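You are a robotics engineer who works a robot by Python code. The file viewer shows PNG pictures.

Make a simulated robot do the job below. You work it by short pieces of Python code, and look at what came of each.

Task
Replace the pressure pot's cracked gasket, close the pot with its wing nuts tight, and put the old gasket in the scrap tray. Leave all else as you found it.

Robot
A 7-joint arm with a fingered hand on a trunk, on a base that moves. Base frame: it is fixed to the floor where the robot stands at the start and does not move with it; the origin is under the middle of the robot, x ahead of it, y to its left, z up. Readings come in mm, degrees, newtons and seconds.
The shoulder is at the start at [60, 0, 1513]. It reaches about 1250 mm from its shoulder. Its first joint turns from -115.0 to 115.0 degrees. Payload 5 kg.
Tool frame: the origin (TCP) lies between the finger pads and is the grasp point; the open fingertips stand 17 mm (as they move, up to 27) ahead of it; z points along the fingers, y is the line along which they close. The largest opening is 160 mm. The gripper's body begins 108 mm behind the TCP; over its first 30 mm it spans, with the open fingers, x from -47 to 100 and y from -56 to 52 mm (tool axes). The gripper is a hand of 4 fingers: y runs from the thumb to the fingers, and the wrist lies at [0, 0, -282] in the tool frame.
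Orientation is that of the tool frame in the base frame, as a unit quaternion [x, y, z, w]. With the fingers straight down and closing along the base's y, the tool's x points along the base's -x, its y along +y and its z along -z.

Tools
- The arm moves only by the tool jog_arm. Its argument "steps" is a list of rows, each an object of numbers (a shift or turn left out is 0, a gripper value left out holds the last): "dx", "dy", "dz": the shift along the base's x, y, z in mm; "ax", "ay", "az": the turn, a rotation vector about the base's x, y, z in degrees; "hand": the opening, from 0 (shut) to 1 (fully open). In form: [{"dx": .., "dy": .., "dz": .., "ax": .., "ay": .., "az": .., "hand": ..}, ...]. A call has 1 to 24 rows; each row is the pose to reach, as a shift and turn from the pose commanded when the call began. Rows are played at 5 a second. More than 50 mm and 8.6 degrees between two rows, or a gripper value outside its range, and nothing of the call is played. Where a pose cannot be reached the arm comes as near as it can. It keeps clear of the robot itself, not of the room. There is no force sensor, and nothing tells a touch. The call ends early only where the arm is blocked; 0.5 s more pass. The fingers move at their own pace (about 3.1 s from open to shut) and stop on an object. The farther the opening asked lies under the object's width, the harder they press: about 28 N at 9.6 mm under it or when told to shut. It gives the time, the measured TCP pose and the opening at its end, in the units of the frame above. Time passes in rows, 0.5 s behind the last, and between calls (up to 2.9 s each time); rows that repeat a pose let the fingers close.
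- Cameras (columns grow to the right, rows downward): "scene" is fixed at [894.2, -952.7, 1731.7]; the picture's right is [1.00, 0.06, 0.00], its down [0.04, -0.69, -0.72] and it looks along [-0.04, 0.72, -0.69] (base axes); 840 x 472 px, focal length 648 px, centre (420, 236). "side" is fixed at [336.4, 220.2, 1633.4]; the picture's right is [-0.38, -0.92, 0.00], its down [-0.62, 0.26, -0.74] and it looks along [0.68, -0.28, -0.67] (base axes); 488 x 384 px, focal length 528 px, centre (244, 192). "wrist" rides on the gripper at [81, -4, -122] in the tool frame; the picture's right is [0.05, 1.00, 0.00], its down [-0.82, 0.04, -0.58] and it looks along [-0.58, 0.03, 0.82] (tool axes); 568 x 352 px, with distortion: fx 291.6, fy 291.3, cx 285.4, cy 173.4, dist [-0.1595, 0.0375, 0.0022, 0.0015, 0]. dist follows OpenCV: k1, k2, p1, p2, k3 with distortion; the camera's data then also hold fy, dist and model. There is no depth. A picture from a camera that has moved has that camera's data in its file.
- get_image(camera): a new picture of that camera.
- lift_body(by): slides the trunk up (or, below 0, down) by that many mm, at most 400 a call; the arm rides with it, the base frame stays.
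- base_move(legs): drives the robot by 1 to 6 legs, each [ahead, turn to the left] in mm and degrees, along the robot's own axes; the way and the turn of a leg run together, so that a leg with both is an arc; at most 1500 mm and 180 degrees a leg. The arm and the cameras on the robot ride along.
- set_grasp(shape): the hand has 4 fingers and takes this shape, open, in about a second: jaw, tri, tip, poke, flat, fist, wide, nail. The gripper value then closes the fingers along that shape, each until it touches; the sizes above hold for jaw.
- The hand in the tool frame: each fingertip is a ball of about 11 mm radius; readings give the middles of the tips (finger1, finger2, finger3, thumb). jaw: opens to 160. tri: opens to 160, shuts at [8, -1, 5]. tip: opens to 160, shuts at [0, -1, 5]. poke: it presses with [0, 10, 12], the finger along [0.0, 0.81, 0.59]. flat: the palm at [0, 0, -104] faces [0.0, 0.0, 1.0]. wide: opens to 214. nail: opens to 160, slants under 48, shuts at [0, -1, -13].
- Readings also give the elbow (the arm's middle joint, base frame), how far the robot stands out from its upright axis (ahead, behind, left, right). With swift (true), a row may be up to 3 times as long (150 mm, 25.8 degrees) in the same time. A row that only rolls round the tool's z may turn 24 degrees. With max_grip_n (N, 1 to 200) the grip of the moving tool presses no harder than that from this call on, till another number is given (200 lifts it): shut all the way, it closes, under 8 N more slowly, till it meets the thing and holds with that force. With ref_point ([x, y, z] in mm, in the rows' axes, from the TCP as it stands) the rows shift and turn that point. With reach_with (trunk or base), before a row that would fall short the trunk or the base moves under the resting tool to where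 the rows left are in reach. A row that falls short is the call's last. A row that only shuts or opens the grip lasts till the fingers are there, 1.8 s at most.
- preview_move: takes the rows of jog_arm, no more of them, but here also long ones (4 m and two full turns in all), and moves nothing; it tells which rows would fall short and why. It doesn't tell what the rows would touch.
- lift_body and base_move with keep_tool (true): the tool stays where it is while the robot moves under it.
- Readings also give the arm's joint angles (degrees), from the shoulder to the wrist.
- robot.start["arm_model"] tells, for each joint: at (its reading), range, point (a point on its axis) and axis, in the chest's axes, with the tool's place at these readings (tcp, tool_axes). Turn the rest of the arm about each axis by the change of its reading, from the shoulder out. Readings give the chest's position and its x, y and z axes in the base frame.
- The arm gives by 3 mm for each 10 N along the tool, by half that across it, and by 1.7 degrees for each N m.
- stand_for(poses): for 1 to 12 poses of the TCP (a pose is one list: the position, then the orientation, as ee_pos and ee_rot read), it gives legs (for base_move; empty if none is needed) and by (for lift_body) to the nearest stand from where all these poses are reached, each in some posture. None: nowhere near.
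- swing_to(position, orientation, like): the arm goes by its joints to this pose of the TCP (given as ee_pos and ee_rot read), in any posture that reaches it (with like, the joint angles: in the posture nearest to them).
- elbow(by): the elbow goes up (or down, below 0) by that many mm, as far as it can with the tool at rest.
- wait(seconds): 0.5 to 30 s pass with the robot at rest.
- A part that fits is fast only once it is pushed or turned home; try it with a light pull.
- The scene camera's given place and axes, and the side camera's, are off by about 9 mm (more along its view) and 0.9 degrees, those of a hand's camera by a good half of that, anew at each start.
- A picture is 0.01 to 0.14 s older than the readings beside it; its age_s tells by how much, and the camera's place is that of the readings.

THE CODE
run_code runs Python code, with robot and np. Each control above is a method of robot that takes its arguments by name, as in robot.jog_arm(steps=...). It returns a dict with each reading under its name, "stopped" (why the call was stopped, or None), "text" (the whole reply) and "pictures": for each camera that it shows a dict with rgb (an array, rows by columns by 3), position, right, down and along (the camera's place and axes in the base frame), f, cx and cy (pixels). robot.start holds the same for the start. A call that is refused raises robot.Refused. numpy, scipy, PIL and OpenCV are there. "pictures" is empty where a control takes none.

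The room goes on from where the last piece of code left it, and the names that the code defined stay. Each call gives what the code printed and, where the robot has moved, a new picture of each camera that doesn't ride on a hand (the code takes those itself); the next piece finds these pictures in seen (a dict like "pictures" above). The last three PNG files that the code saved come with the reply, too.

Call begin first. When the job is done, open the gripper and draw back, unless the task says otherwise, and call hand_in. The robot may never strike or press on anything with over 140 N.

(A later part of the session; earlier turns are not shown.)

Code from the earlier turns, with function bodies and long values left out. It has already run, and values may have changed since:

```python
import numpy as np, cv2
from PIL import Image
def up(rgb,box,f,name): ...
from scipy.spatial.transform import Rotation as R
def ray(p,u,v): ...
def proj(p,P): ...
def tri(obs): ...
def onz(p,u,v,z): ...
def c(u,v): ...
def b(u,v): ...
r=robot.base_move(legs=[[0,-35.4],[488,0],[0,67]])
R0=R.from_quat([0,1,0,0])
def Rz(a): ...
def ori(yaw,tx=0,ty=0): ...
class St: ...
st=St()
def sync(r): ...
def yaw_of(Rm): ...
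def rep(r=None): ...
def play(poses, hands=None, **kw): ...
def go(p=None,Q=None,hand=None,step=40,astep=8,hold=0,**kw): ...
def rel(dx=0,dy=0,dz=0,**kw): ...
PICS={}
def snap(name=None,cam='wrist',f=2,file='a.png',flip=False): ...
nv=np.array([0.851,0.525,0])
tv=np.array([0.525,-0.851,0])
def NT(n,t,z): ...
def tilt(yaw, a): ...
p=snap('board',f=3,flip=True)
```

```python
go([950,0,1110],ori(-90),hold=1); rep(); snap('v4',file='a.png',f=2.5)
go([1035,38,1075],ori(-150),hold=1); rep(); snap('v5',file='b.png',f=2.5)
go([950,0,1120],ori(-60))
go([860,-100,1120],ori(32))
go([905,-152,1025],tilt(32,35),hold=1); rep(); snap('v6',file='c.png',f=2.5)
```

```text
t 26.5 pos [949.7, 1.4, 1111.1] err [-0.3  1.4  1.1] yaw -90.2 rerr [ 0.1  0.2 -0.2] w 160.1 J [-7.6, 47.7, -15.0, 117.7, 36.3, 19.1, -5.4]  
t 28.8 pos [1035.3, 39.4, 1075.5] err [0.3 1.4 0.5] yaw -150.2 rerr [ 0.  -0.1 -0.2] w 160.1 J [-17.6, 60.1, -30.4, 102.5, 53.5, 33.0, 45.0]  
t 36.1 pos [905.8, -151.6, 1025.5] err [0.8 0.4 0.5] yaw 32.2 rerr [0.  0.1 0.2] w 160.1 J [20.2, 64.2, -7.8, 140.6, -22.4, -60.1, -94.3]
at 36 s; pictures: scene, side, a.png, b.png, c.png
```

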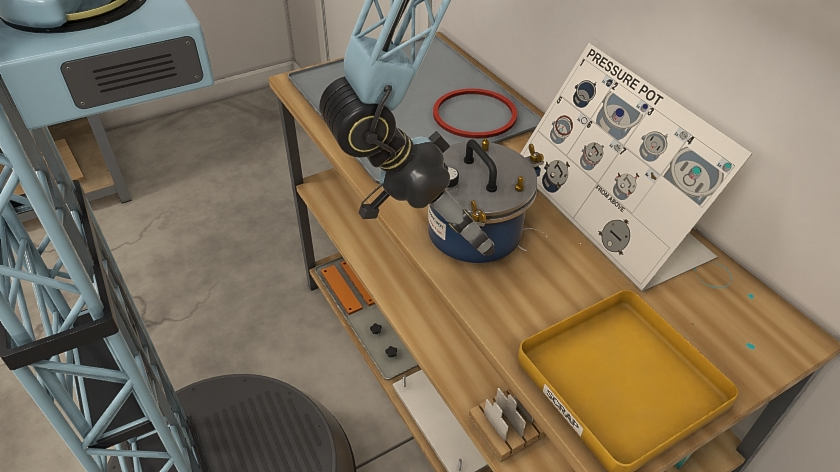

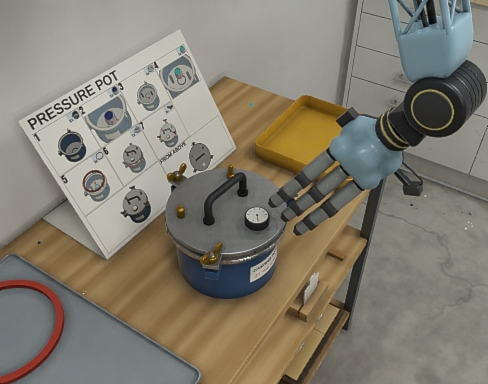

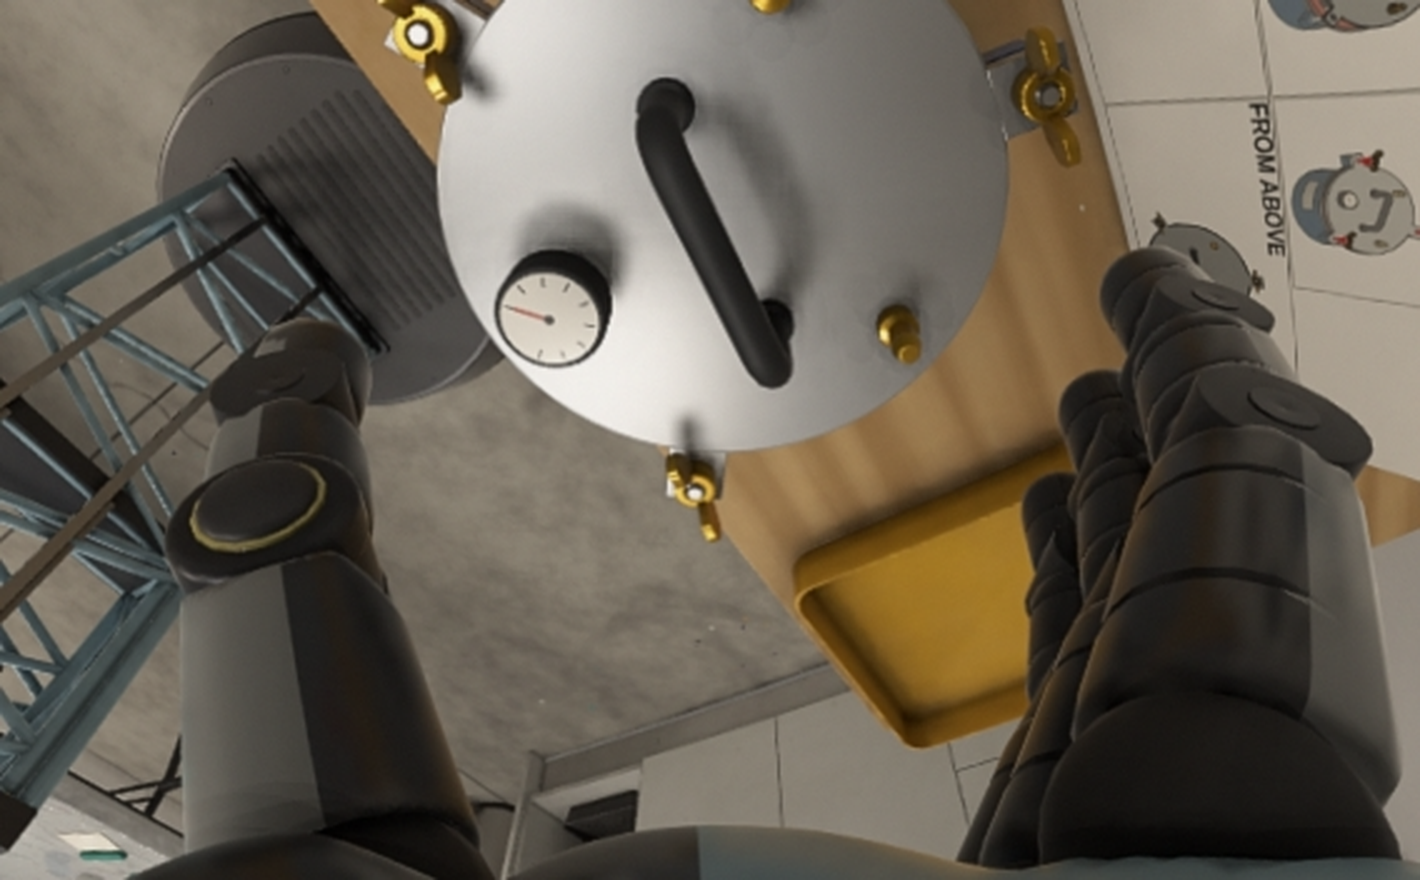

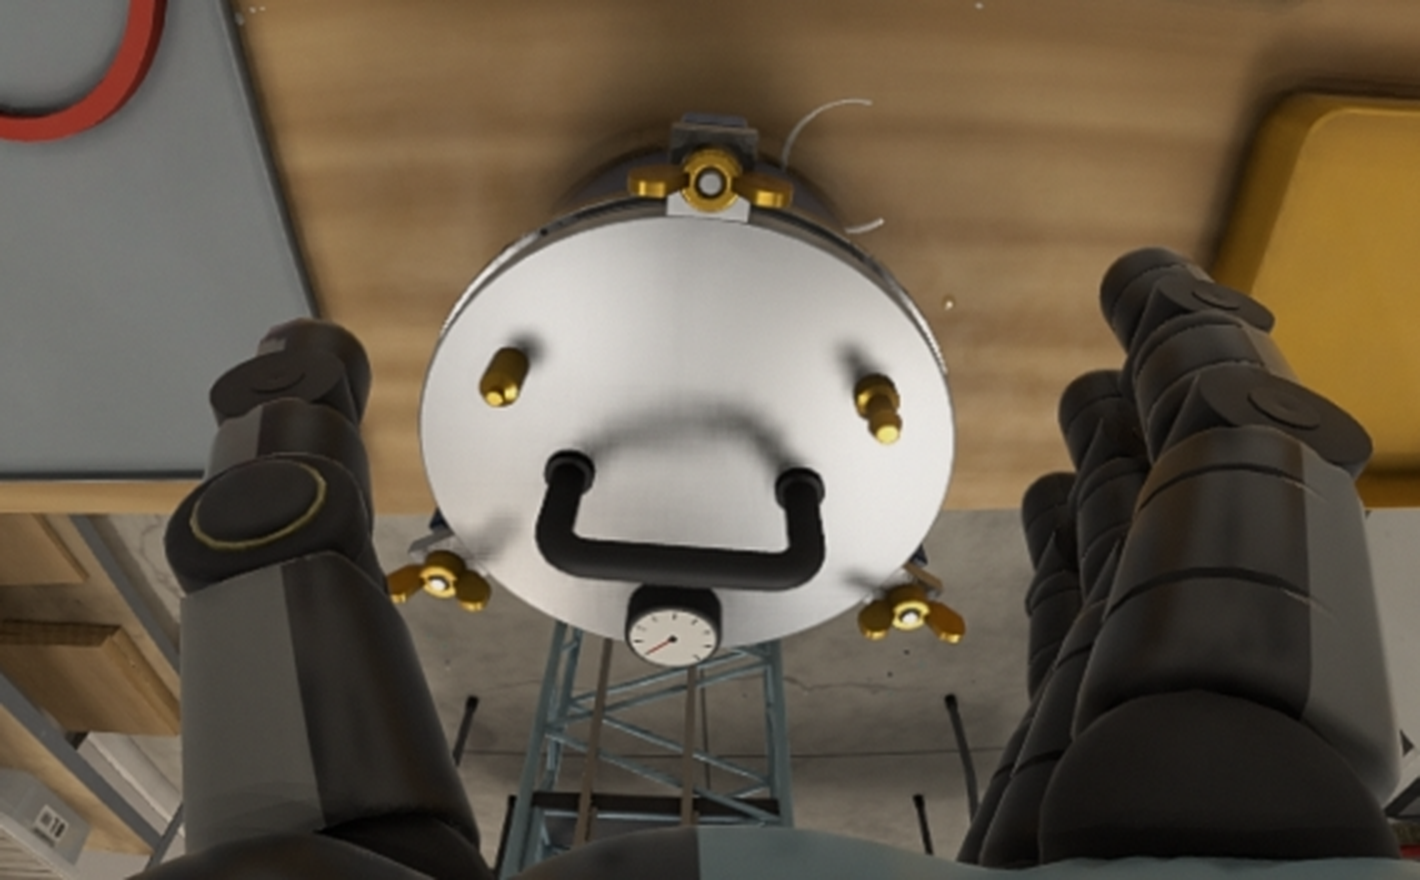

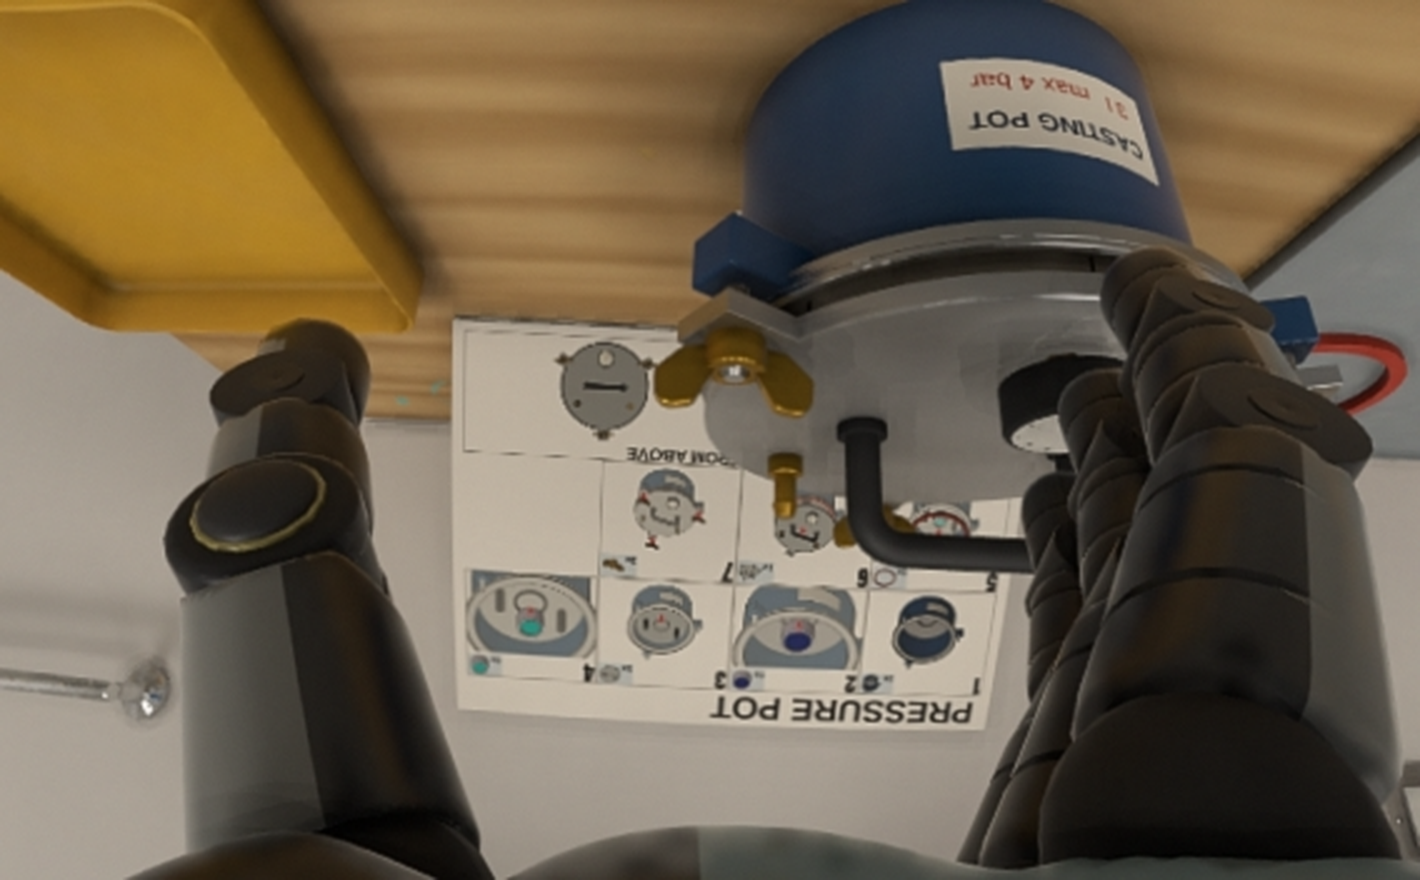

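```python
go([880,-165,1090],ori(32)); rep()
from scipy.optimize import least_squares
OBS={'v1':dict(R=(432,172),L=(1058,252),B=(692,592),g=(761,190),n=(540,471)),
'v2':dict(R=(725,202),L=(934,618),B=(463,598),g=(877,467),n=(496,451)),
'v3':dict(R=(455,577),L=(741,177),B=(930,611),g=(541,426),n=(707,653)),
'v4':dict(R=(694,493),L=(419,34),B=(1050,96),g=(549,320),n=(908,353)),
'v5':dict(R=(909,617),L=(438,583),B=(710,184),g=(672,639),n=(887,433)),
'v6':dict(R=(735,374),n=(785,513)),
'w1':dict(R=(419*1.25,117*1.25),L=(769*1.25,162*1.25),B=(560*1.25,381*1.25),g=(600*1.25,128*1.25))}
def px(U,V,f=2.5): return (U+.5)/f-.5,(V+.5)/f-.5
def corr(p,x):
    M=np.stack([p['right'],p['down'],p['along']],1)
    M=R.from_matrix(M).as_matrix()
    q=dict(p); q['position']=p['position']+M@x[:3]; M2=M@R.from_rotvec(x[3:6],degrees=True).as_matrix()
    q['right'],q['down'],q['along']=M2.T; return q
names=['R','L','B','g','n']; views=list(OBS)
X0=np.array([[947,-126,1005],[851,56,1006],[1056,50,1004],[892,-38,1019],[1021,-42,1023]],float)
def res(x):
    out=[];P=x[6:21].reshape(5,3);E=x[21:].reshape(-1,6)
    for i,v in enumerate(views):
        q=corr(PICS[v],x[:6]+E[i])
        for n,uv in OBS[v].items(): out+=list((proj(q,P[names.index(n)])[0]-px(*uv))/0.5)
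    return np.r_[out,x[:3]/5,x[3:6]/0.6,(E/np.array([.4,.4,.4,.08,.08,.08])).ravel()]
sol=least_squares(res,np.r_[np.zeros(6),X0.ravel(),np.zeros(6*len(views))])
CAL=sol.x[:6]; print(CAL.round(2)); P=sol.x[6:21].reshape(5,3); print(P.round(1)); print((sol.fun[:62]*.5).round(1))
print(np.sqrt(np.diag(np.linalg.inv(sol.jac.T@sol.jac)))[:21].round(2))
print(sol.x[21:].reshape(-1,6).round(2))
C=P[:3].mean(0); print(C,[np.linalg.norm(P[i]-C) for i in range(3)],[np.degrees(np.arctan2(*(P[i]-C)[1::-1])) for i in range(3)])
```

```text
t 37.7 pos [879.7, -164.1, 1090.4] err [-0.3  0.9  0.4] yaw 32.2 rerr [ 0.3 -0.   0.2] w 160.1 J [21.3, 45.4, 0.8, 133.9, -29.4, 0.7, -81.4]  
[-0.67 -0.48 -8.35  0.01 -0.14 -0.93]
[[ 946.9 -118.7  991.5]
 [ 848.3   63.6  990.4]
 [1056.    58.   990.9]
 [ 890.4  -31.7 1003.8]
 [1022.5  -35.1 1005.2]]
[ 0.1 -0.5  0.2 -0.5  0.5  0.4 -0.   0.4 -0.1  0.3  0.4  0.1 -1.5  0.8
 -0.4 -0.1  0.5  0.1  0.2 -0.4  1.1  0.5 -0.2 -0.3 -0.3 -0.  -0.  -0.2
  0.3  0.4 -0.  -0.4 -0.3  0.2 -0.1  0.2  0.1 -0.1  0.1 -0.1 -0.1  0.3
  0.3 -0.1  0.1 -0.1  0.2 -0.1 -0.2  0.2 -0.3  0.   0.1 -0.3 -0.6 -0.
 -0.   0.   0.4 -0.5 -0.4  0. ]
[1.19 1.35 1.91 0.13 0.25 0.28 0.7  0.52 1.72 0.74 0.81 1.9  0.69 0.75
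 1.89 0.47 0.5  1.88 0.44 0.52 1.85]
[[ 0.4  -0.07 -0.24 -0.    0.09 -0.02]
 [-0.23  0.25  0.06 -0.06 -0.11  0.12]
 [ 0.36  0.1   0.05 -0.04  0.1  -0.06]
 [-0.2  -0.09  0.06  0.03 -0.04 -0.02]
 [ 0.18  0.13  0.05 -0.02  0.04  0.01]
 [-0.15 -0.15  0.01  0.03 -0.02 -0.01]
 [-0.36 -0.17 -0.04  0.06 -0.07 -0.05]]
[9.50361268e+02 9.67801799e-01 9.90908003e+02] [np.float64(119.69630846156726), np.float64(119.78958539894731), np.float64(119.99485434371029)] [np.float64(-91.67042025901445), np.float64(148.4695087178391), np.float64(28.360889355325227)]
at 38 s; pictures: scene, side
```

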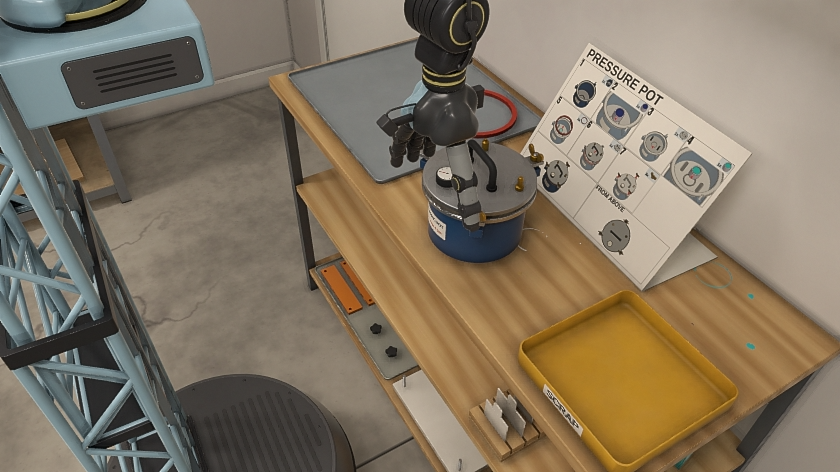

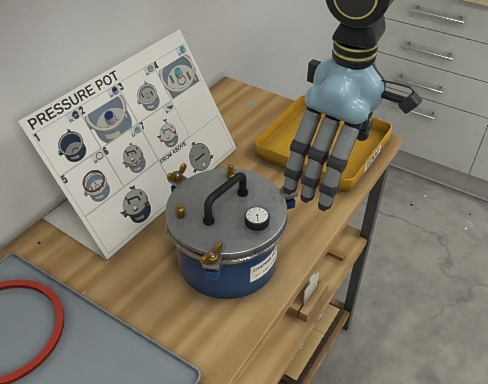

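```python
from PIL import ImageDraw
def cam(p): return corr(p,CAL)
def toolpose(r=None):
    r=r or st.r; return np.array(r['ee_pos'],float),R.from_quat(r['ee_rot'])
def view(p,box=None,f=3,pts=None,lines=None,file='a.png',flip=False,gain=1.0,raw=False):
    q=p if raw or 'dist' not in p else cam(p)
    h,w=p['rgb'].shape[:2]; x0,y0,x1,y1=box or (0,0,w,h)
    a=p['rgb'][y0:y1,x0:x1]
    if gain!=1: a=(255*(a/255.)**(1/gain)).astype(np.uint8)
    im=Image.fromarray(a).resize((int((x1-x0)*f),int((y1-y0)*f)),Image.BICUBIC); d=ImageDraw.Draw(im)
    T=lambda P:(proj(q,P)-[x0,y0]+.5)*f-.5
    for P_ in (pts if pts is not None else []):
        u,v=T(P_)[0]; d.line([u-5,v,u+5,v],fill=(0,255,0)); d.line([u,v-5,u,v+5],fill=(0,255,0))
    for L_ in (lines or []): d.line([tuple(x) for x in T(L_)],fill=(0,255,255))
    if flip: im=im.rotate(180)
    if file: im.save(file)
    return im
def ball(q,c_,rad):
    d=c_-q['position']; L=np.linalg.norm(d); d/=L; a=np.cross(d,[0.1,0.2,1]);a/=np.linalg.norm(a);b_=np.cross(d,a)
    t=np.linspace(0,2*np.pi,40)[:,None]; return c_+rad/np.sqrt(1-(rad/L)**2)*(np.cos(t)*a+np.sin(t)*b_)
def circ(c_,rad,n=90):
    t=np.linspace(0,2*np.pi,n); return np.array(c_)+rad*np.stack([np.cos(t),np.sin(t),0*t],1)
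def tipsW(r=None):
    r=r or st.r; p0,Q=toolpose(r); return p0+Q.apply(np.array(r['fingertips']))
def grip(w,n=1,**kw):
    h=max(0,min(1,w/160)); return play([(st.p,st.R)]*n,[h]*n,**kw)
go(NT(720,720,1060),ori(32))
grip(30,2); print(st.r['gripper_width'],st.r['fingertips']); p=snap('jaw30',file=None); view(p,lines=[ball(cam(p),t,11) for t in tipsW()],f=2.5,gain=1.5,file='a.png')
r=robot.set_grasp(shape='tip'); st.r=r; print(r['text'])
grip(30,2); print(st.r['gripper_width'],st.r['fingertips']); p=snap('tip30',file=None); view(p,lines=[ball(cam(p),t,11) for t in tipsW()],f=2.5,gain=1.5,file='b.png')
r=robot.set_grasp(shape='tri'); st.r=r
grip(30,2); print(st.r['gripper_width'],st.r['fingertips']); p=snap('tri30',file=None); view(p,lines=[ball(cam(p),t,11) for t in tipsW()],f=2.5,gain=1.5,file='c.png')
rep()
```

```text
28.8 [[29.6, 25.1, 5.8], [0.8, 25.2, 6.1], [-29.8, 24.7, 6.2], [0.2, -28.3, 3.8]]
time: 43.1
ee_pos: [992.7, -234.8, 1062.0]
ee_rot: [-0.275, 0.961, 0.002, 0.001]
gripper_width: 159.3
shape: tip
fingertips: [[29.7, 119.6, -10.9], [0.2, 88.2, 6.9], [-29.7, 119.9, -10.3], [-0.2, -90.6, 5.5]]
joint angles: [37.8, 51.8, 8.8, 118.6, -34.2, 11.8, -88.8]
elbow: [871.4, -292.1, 1787.7]
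trunk travel left (down, up): [-868.0, 122.0]
robot x, y, heading: [403.2, -284.6, 31.5]
stands out: [578.0, 310.0, 350.0, 376.0]
chest position: [402.2, -284.6, 1512.1]
chest axes: [[0.8488, 0.5287, -0.0001], [-0.5287, 0.8488, 0.0001], [0.0001, 0.0, 1.0]]
31.9 [[30.1, 123.2, -14.3], [-0.1, 25.9, 5.8], [-29.7, 122.5, -14.2], [-0.6, -27.4, 4.1]]
30.0 [[30.3, 25.3, 6.2], [0.2, 26.1, 6.4], [-29.8, 124.3, -14.7], [0.4, -27.4, 4.5]]
t 50.4 pos [992.8, -234.8, 1061.9] err [ 2.1 -0.1  1.9] yaw 31.9 rerr [ 0.3 -0.  -0.1] w 30.0 J [37.7, 51.8, 8.8, 118.6, -34.2, 11.8, -88.8]
at 50 s; pictures: scene, side, a.png, b.png, c.png
```

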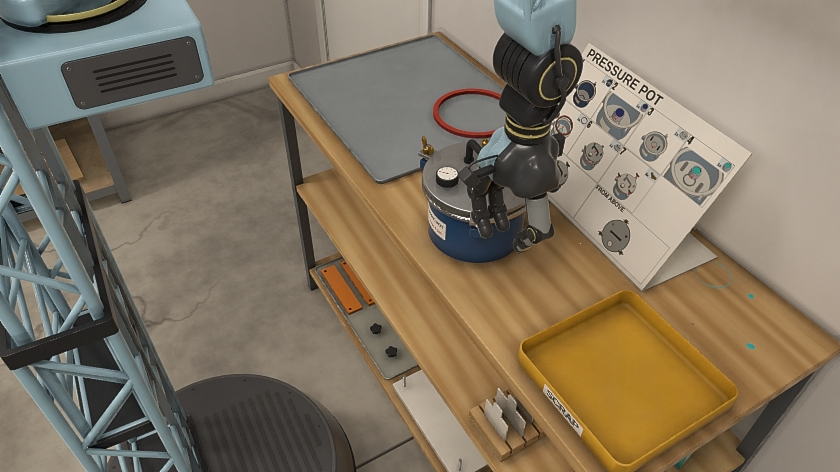

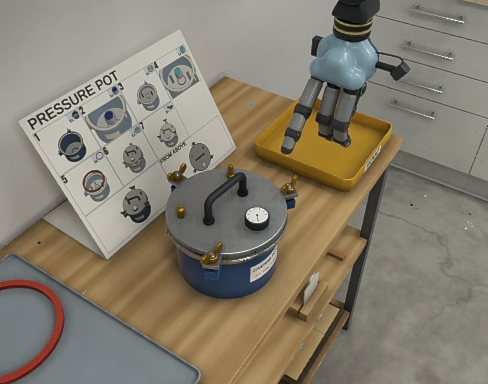

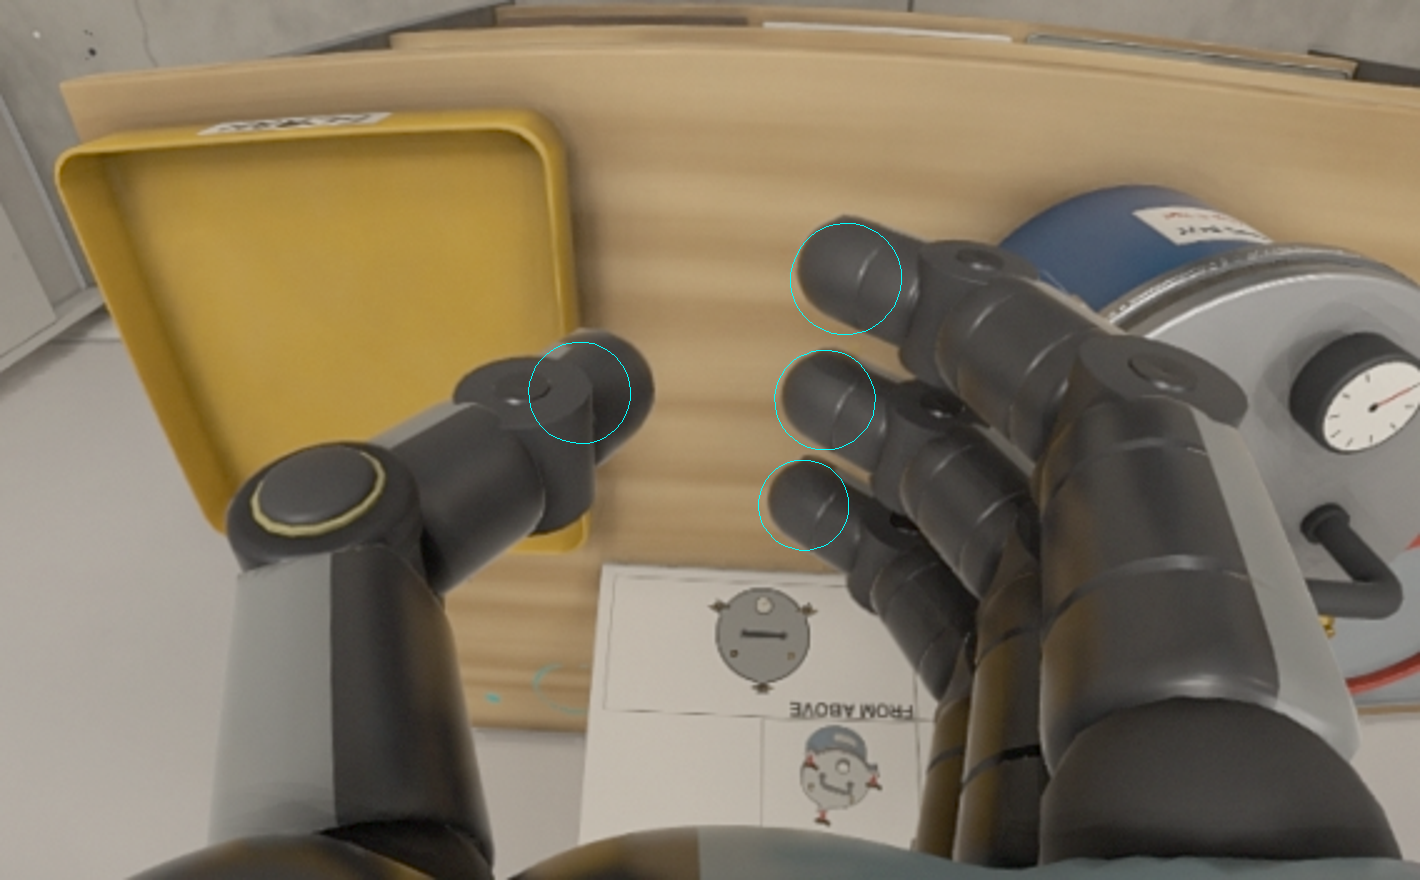

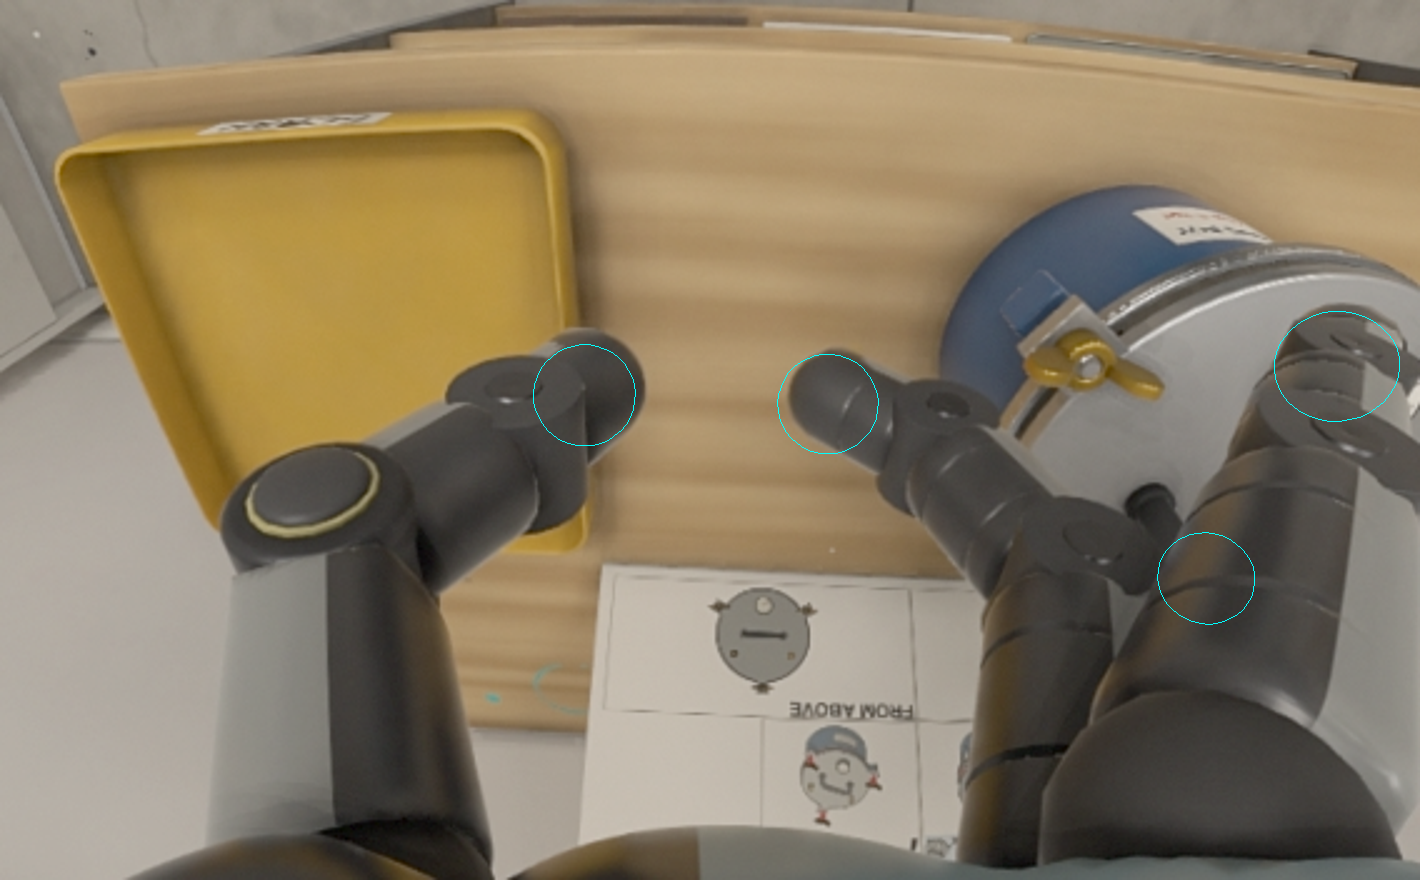

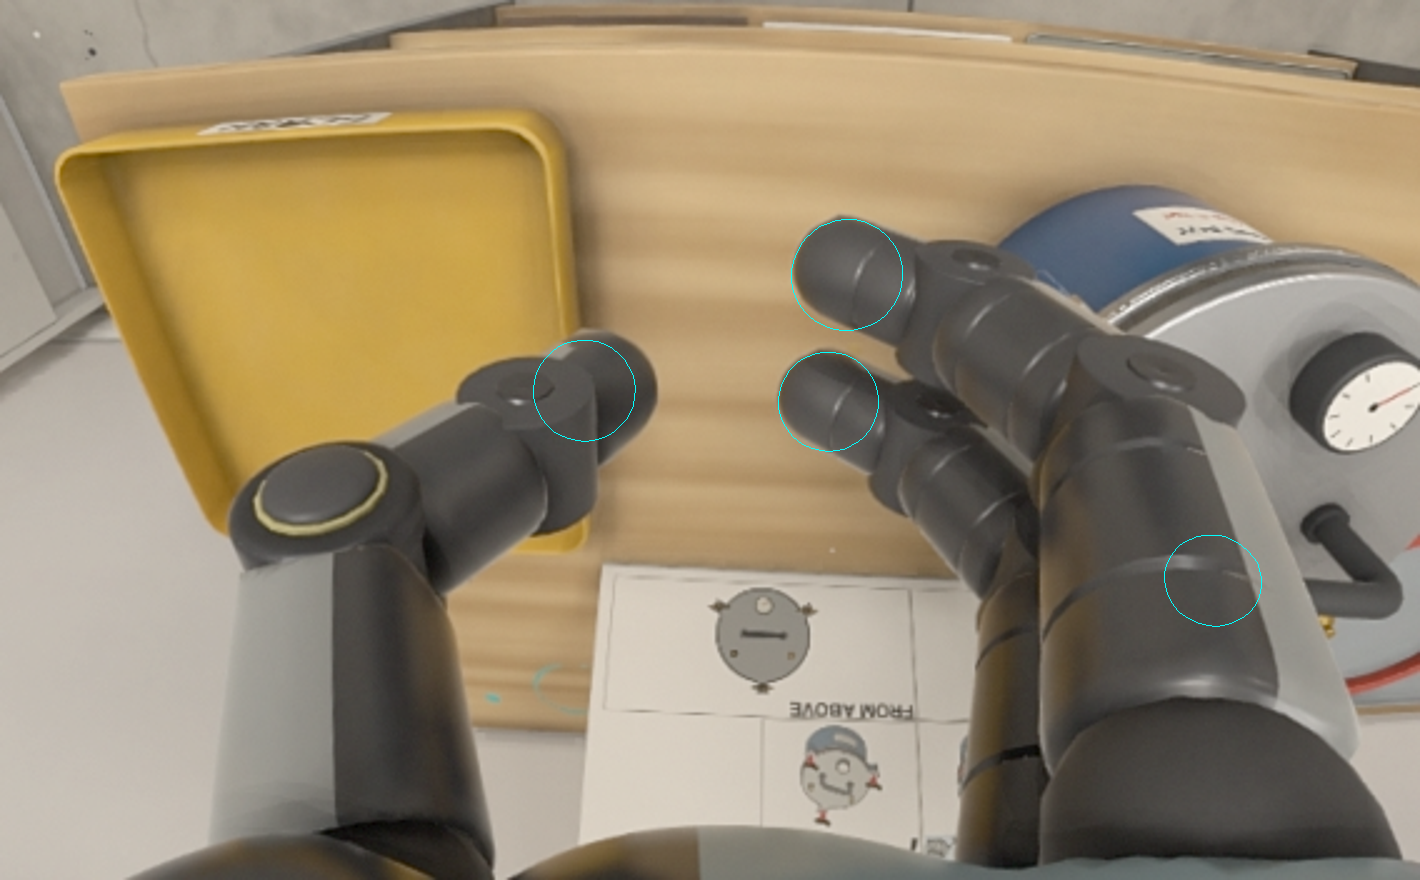

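```python
def T(*obs,f=2.5): return tri([(cam(PICS[n]),*px(u,v,f)) for n,u,v in obs])
print('hR',T(('v1',606,341),('v2',647,406),('v3',647,545),('v4',772,320),('v5',800,489),('v6',862,432)))
print('hL',T(('v1',848,369),('v2',753,567),('v3',778,397),('v4',666,105),('v5',569,472)))
print('lugR corner',T(('v1',434,105),('v2',769,150),('v6',731,315)))
print('board',T(('v2',118,85),('v3',730,691),('v6',453,316)))
SR,SL,SB=P[:3]
def zoom(p,Pt,half=45,f=8,**kw):
    u,v=proj(cam(p) if 'dist' in p else p,Pt)[0]; h,w=p['rgb'].shape[:2]
    x0=int(np.clip(u-half,0,w-2*half));y0=int(np.clip(v-half,0,h-2*half)); return view(p,(x0,y0,x0+2*half,y0+2*half),f,**kw)
def mosaic(ims,file='a.png',cols=2):
    w,h=ims[0].size; rows=(len(ims)+cols-1)//cols; M=Image.new('RGB',(w*cols,h*rows))
    for i,im in enumerate(ims): M.paste(im,((i%cols)*w,(i//cols)*h))
    M.save(file)
def gridplane(c_,ang,hw=30,z0=-20,z1=20,s=10):
    e=np.array([np.cos(np.radians(ang)),np.sin(np.radians(ang)),0]);L=[]
    for a in range(-hw,hw+1,s): L.append(np.array([c_+e*a+[0,0,z0],c_+e*a+[0,0,z1]]))
    for z in range(z0,z1+1,s): L.append(np.array([c_-e*hw+[0,0,z],c_+e*hw+[0,0,z]]))
    return L
mosaic([zoom(PICS['v6'],SR,file=None,gain=1.5,flip=True),zoom(PICS['v6'],SR,file=None,gain=1.5,flip=True,lines=gridplane(SR,113)),zoom(PICS['v2'],SR,file=None,gain=1.3),zoom(PICS['v2'],SR,file=None,gain=1.3,lines=[circ(SR,r_) for r_ in (4,10,20,25)])])
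ims=[view(PICS[v],f=1.5,file=None,lines=[circ([C[0],C[1],z],rr) for z,rr in ((982,103),)]) for v in ('v1','v2','v5','v6')]; mosaic(ims,'b.png')
```

```text
hR (array([972.6, -38.9, 981.7]), [0.9, 1.4, 1.1, 1.8, 0.6, 1.6])
hL (array([929. ,  40.8, 981.1]), [1.2, 1.2, 1.1, 0.8, 0.8])
lugR corner (array([ 933.2, -130.8,  980.9]), [1.3, 1.9, 1.3])
board (array([1257.3, -139. ,  843.5]), [1.7, 1.5, 1.5])
at 50 s; pictures: a.png, b.png
```

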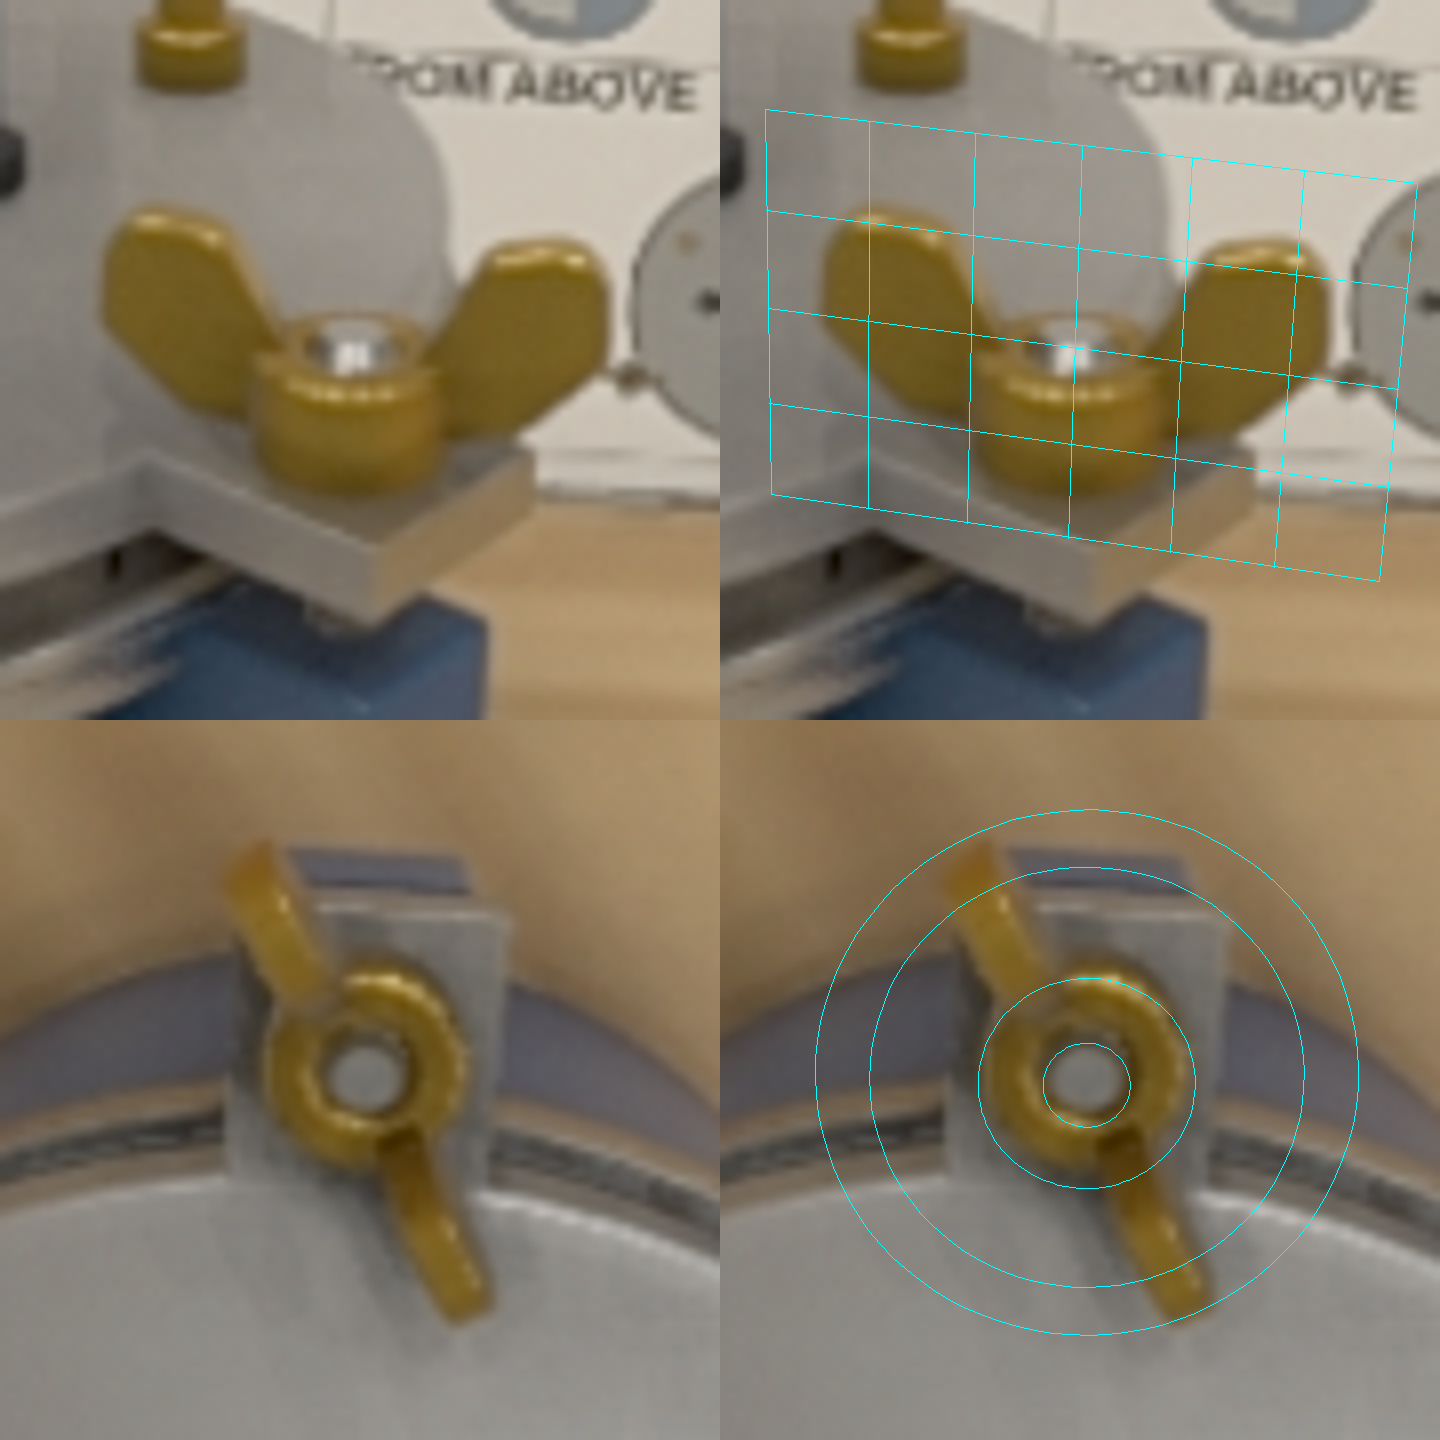

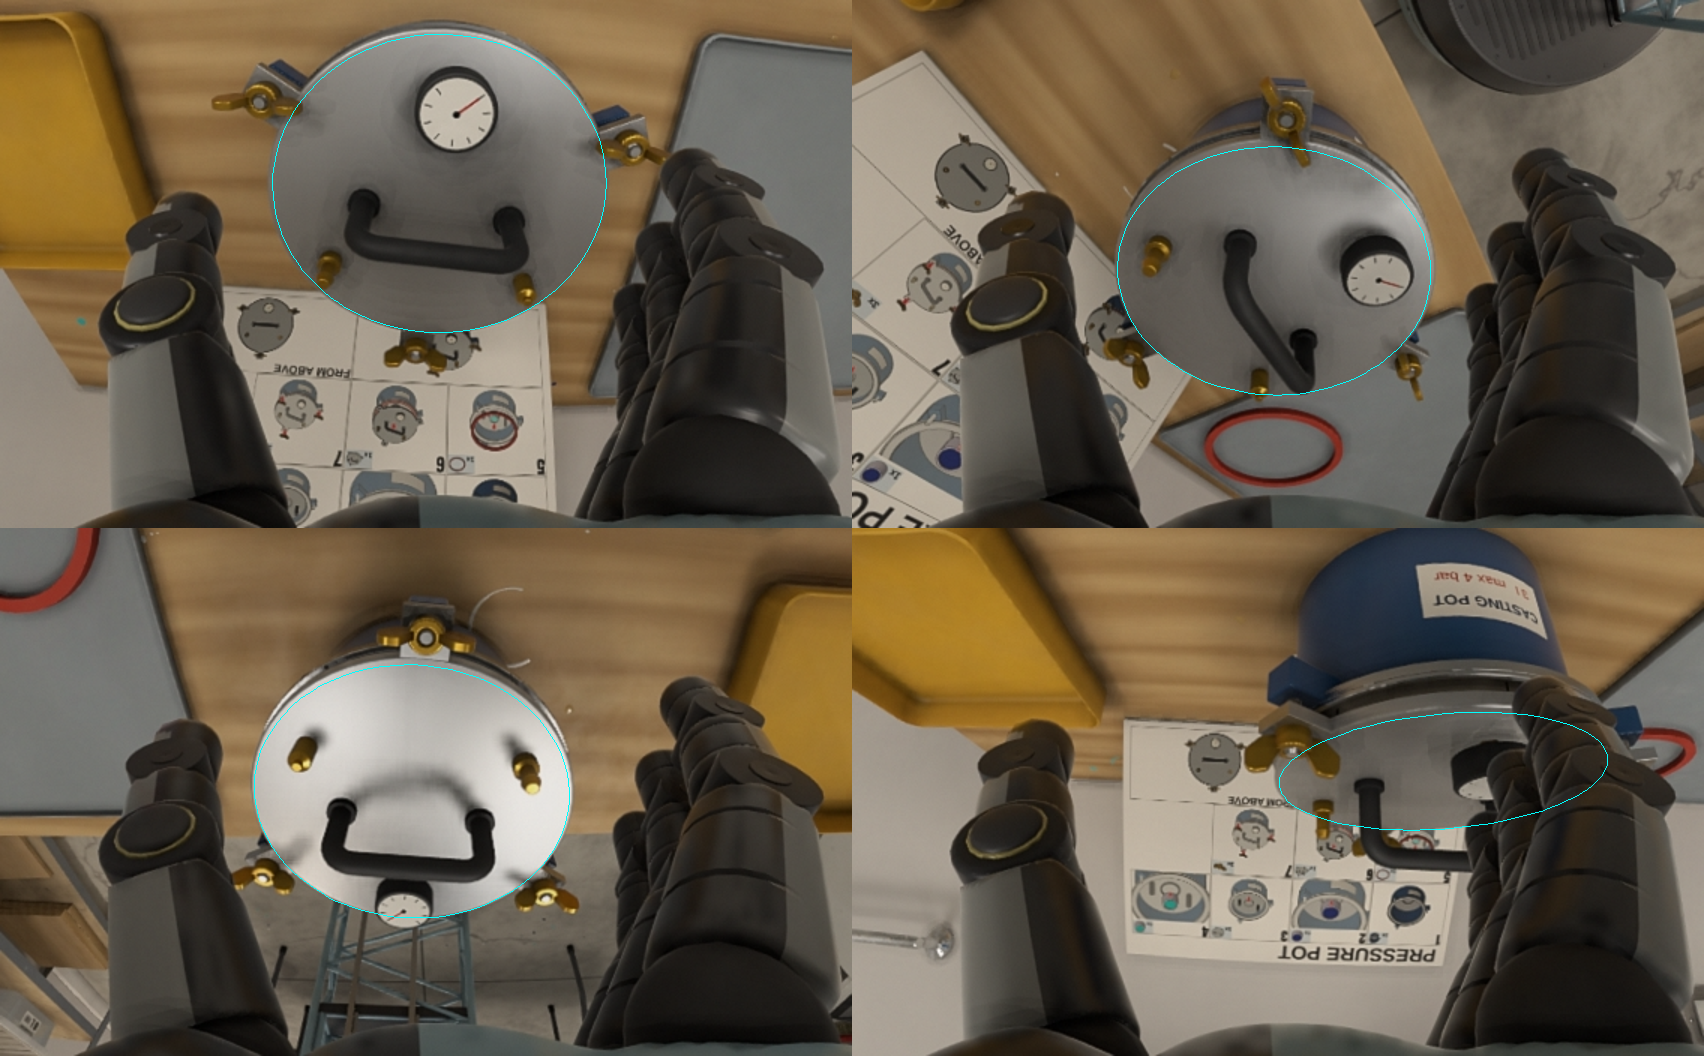

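```python
def onplane(p,u,v,P0,n,f=2.5):
    o,d=ray(cam(p),*px(u,v,f)); return o+d*((np.array(P0)-o)@n)/(d@n)
p0,Q=toolpose(); ex=Q.apply([1,0,0])
for nm,pic,uv,x in [('f dist','tip30',(947,405),10),('f mid','tip30',(1095,543),12),('t dist','tip30',(515,388),13),('t mid','tip30',(313,497),16),('f1 dist','jaw30',(982,260),40),('f1 mid','jaw30',(1163,374),42),('f1 mid outer','jaw30',(1247,410),42),('t mid outer','jaw30',(228,520),12),('t dist outer','jaw30',(454,405),12),('f1 dist outer','jaw30',(1037,275),40)]:
    print(nm,Q.inv().apply(onplane(PICS[pic],*uv,p0+ex*x,ex)-p0).round(1))
hn=np.array([np.cos(np.radians(28.4)),np.sin(np.radians(28.4)),0]); ht=np.array([-hn[1],hn[0],0])
for pic,uv in [('v6',(960,550)),('v6',(960,533)),('v6',(960,568)),('v6',(847,490)),('v6',(858,540)),('v1',(730,426)),('v5',(690,565))]:
    X=onplane(PICS[pic],*uv,C,hn); print(pic,uv,((X-C)@ht).round(1),X[2].round(1))
# wing directions
for nm,pic,a,b_ in [('R','v2',(693,140),(755,268)),('L','v3',(703,240),(786,120)),('B','v5',(640,187),(782,197)),('R','v1',(365,172),(492,181)),('B','v4',(1040,38),(1068,155))]:
    A=onplane(PICS[pic],*a,[0,0,1001],np.array([0,0,1.]));B_=onplane(PICS[pic],*b_,[0,0,1001],np.array([0,0,1.])); d=B_-A
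    print(nm,np.degrees(np.arctan2(d[1],d[0]))%180,np.linalg.norm(d),((A+B_)/2).round(1))
```

```text
f dist [10.  47.3 -7.5]
f mid [ 12.   60.8 -48.8]
t dist [ 13.  -36.8 -15.8]
t mid [ 16.  -58.1 -53. ]
f1 dist [40.  47.5 -4.6]
f1 mid [ 42.   60.3 -47.2]
f1 mid outer [ 42.   68.8 -55. ]
t mid outer [ 12.  -72.3 -55.2]
t dist outer [ 12.  -47.  -21.1]
f1 dist outer [40.  56.4 -9.5]
v6 (960, 550) -8.1 1027.5
v6 (960, 533) -7.7 1021.0
v6 (960, 568) -8.5 1034.4
v6 (847, 490) -51.9 1007.2
v6 (858, 540) -48.0 1025.9
v1 (730, 426) -0.9 1029.1
v5 (690, 565) -3.5 1026.3
R 117.44368050883448 41.305945114455774 [ 946.7 -120.9 1001. ]
L 120.21116959585972 41.214233071479164 [ 846.8   64.2 1001. ]
B 119.34759611084385 40.03525347915274 [1056.7   58.4 1001. ]
R 118.97101261492595 40.51408566727966 [ 945.4 -118.  1001. ]
B 118.95197722693834 39.69671435552652 [1053.8   58.7 1001. ]
at 50 s; pictures: none, as the robot has not moved
```

```python
st.r=robot.set_grasp(shape='jaw')
grip(40,2)
def yawto(y0,y1,p=None,dz=0,astep=8,hand=None,hold=0,**kw):
    p0=st.p.copy(); p1=(p0+[0,0,dz]) if p is None else np.array(p,float)
    n=int(max(1,np.ceil(abs(y1-y0)/astep),np.ceil(np.linalg.norm(p1-p0)/40)))
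    poses=[(p0+(p1-p0)*k/n,ori(y0+(y1-y0)*k/n)) for k in range(1,n+1)]+[(p1,ori(y1))]*hold
    st.yaw=y1
    return play(poses,[hand]*len(poses),**kw)
go([SR[0],SR[1],1075],ori(32))
yawto(32,118.4);rep()
for y in (58.4,-1.6,-61.6,-121.6,-181.6,-241.6):
    yawto(st.yaw,y,astep=20);rep()
for y in (-181.6,-121.6,-61.6):
    yawto(st.yaw,y,astep=8);rep()
```

```text
t 58.3 pos [946.7, -118.6, 1076.0] err [-0.2  0.1  1. ] yaw 118.5 rerr [ 0.2 -0.1  0.1] w 38.7 J [33.7, 51.1, 19.3, 123.1, -64.4, 16.5, -134.6]  
t 59.6 pos [946.5, -118.0, 1074.4] err [-0.4  0.7 -0.6] yaw 58.1 rerr [ 0.  -0.3 -0.3] w 38.7 J [24.2, 49.5, 8.6, 123.0, -41.7, 10.1, -93.6]  
t 60.7 pos [948.0, -118.2, 1074.4] err [ 1.1  0.5 -0.6] yaw -1.7 rerr [ 0.1 -0.1 -0.1] w 39.0 J [19.2, 49.1, 2.7, 123.0, -14.4, 8.1, -59.5]  
t 61.8 pos [947.9, -118.1, 1074.7] err [ 1.   0.6 -0.3] yaw -62.1 rerr [ 0.1 -0.1 -0.5] w 39.0 J [14.6, 49.0, -2.6, 123.0, 13.9, 8.2, -25.9]  
t 62.9 pos [947.7, -118.1, 1075.7] err [0.8 0.6 0.7] yaw -121.8 rerr [ 0.1  0.1 -0.2] w 39.0 J [8.2, 49.7, -9.8, 122.9, 44.1, 10.8, 5.6]  
t 63.9 pos [947.2, -117.7, 1074.9] err [ 0.3  1.  -0.1] yaw 178.2 rerr [-0.1  0.  -0.2] w 39.0 J [-1.2, 51.6, -20.4, 122.9, 65.9, 17.4, 47.1]  
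t 65.1 pos [946.8, -116.7, 1075.8] err [-0.1  2.   0.8] yaw 118.4 rerr [-0.3  0.   0. ] w 39.0 J [-10.2, 55.0, -30.7, 122.9, 76.6, 25.4, 99.7]  
t 67.3 pos [947.0, -117.8, 1075.1] err [0.1 0.9 0.1] yaw 178.4 rerr [-0.1  0.  -0. ] w 39.0 J [-1.5, 51.7, -20.8, 123.0, 66.9, 17.5, 46.0]  
t 69.2 pos [948.4, -119.2, 1075.9] err [ 1.5 -0.5  0.9] yaw -121.7 rerr [ 0.   0.  -0.1] w 39.0 J [7.7, 49.6, -10.2, 123.0, 45.0, 10.9, 4.7]  
t 71.1 pos [947.2, -118.7, 1075.4] err [ 0.3 -0.   0.4] yaw -61.3 rerr [-0.1 -0.2  0.3] w 39.0 J [14.0, 49.2, -3.0, 123.0, 15.9, 7.9, -28.4]
at 71 s; pictures: scene, side
```

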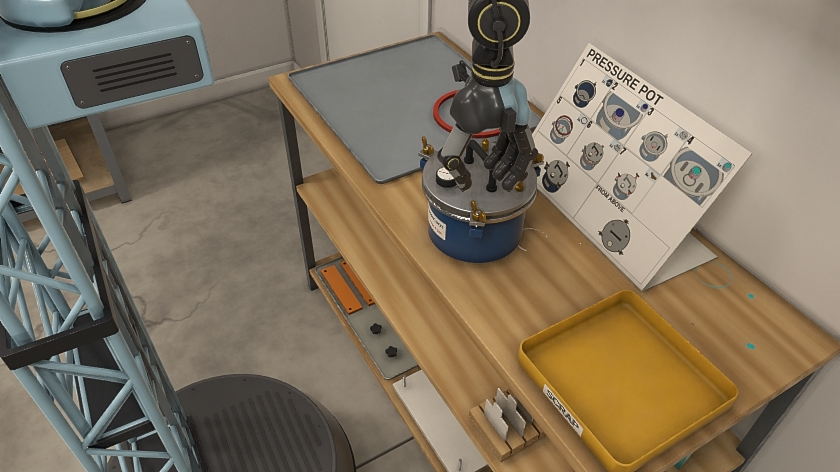

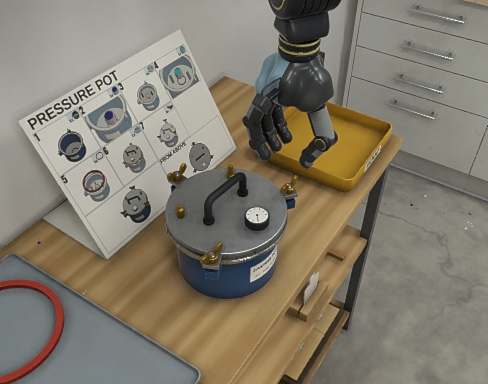

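```python
st.p=st.p+[0.55,0.6,0.2]
def nutlines(c_,ang,ztop=None):
    # c_: centre of hub top
    e=np.array([np.cos(np.radians(ang)),np.sin(np.radians(ang)),0]);z=np.array([0,0,1.])
    prof=[(9,0),(14,9.5),(19,11),(23,9),(24,5),(24,-1),(15,-8),(9,-9)]
    return [circ(c_,9),circ(c_,4)]+[np.array([c_+sg*a*e+h*z for a,h in prof]) for sg in (1,-1)]
go([SR[0],SR[1],1035],ori(-61.6),step=20); rep()
p=snap('r1',file=None); i1=zoom(p,SR,half=80,f=4.5,file=None,gain=1.3,lines=nutlines(SR,118.4))
go([SR[0],SR[1],1004],step=10); rep()
p=snap('r2',file=None); i2=zoom(p,SR,half=80,f=4.5,file=None,gain=1.3,lines=nutlines(SR,118.4))
mosaic([i1,i2]); view(p,f=2,file='b.png',gain=1.3)
```

```text
t 72.0 pos [946.2, -119.6, 1033.2] err [-0.7 -0.9 -1.8] yaw -61.6 rerr [ 0.  -0.2  0. ] w 39.0 J [15.1, 54.0, -1.7, 121.4, 15.8, 4.6, -28.4]  
t 74.0 pos [949.1, -118.8, 1003.4] err [ 2.2 -0.1 -0.6] yaw -61.6 rerr [ 0.1 -0.3  0. ] w 39.0 J [15.9, 57.8, -1.0, 119.3, 15.5, 2.8, -28.5]
at 74 s; pictures: scene, side, a.png, b.png
```

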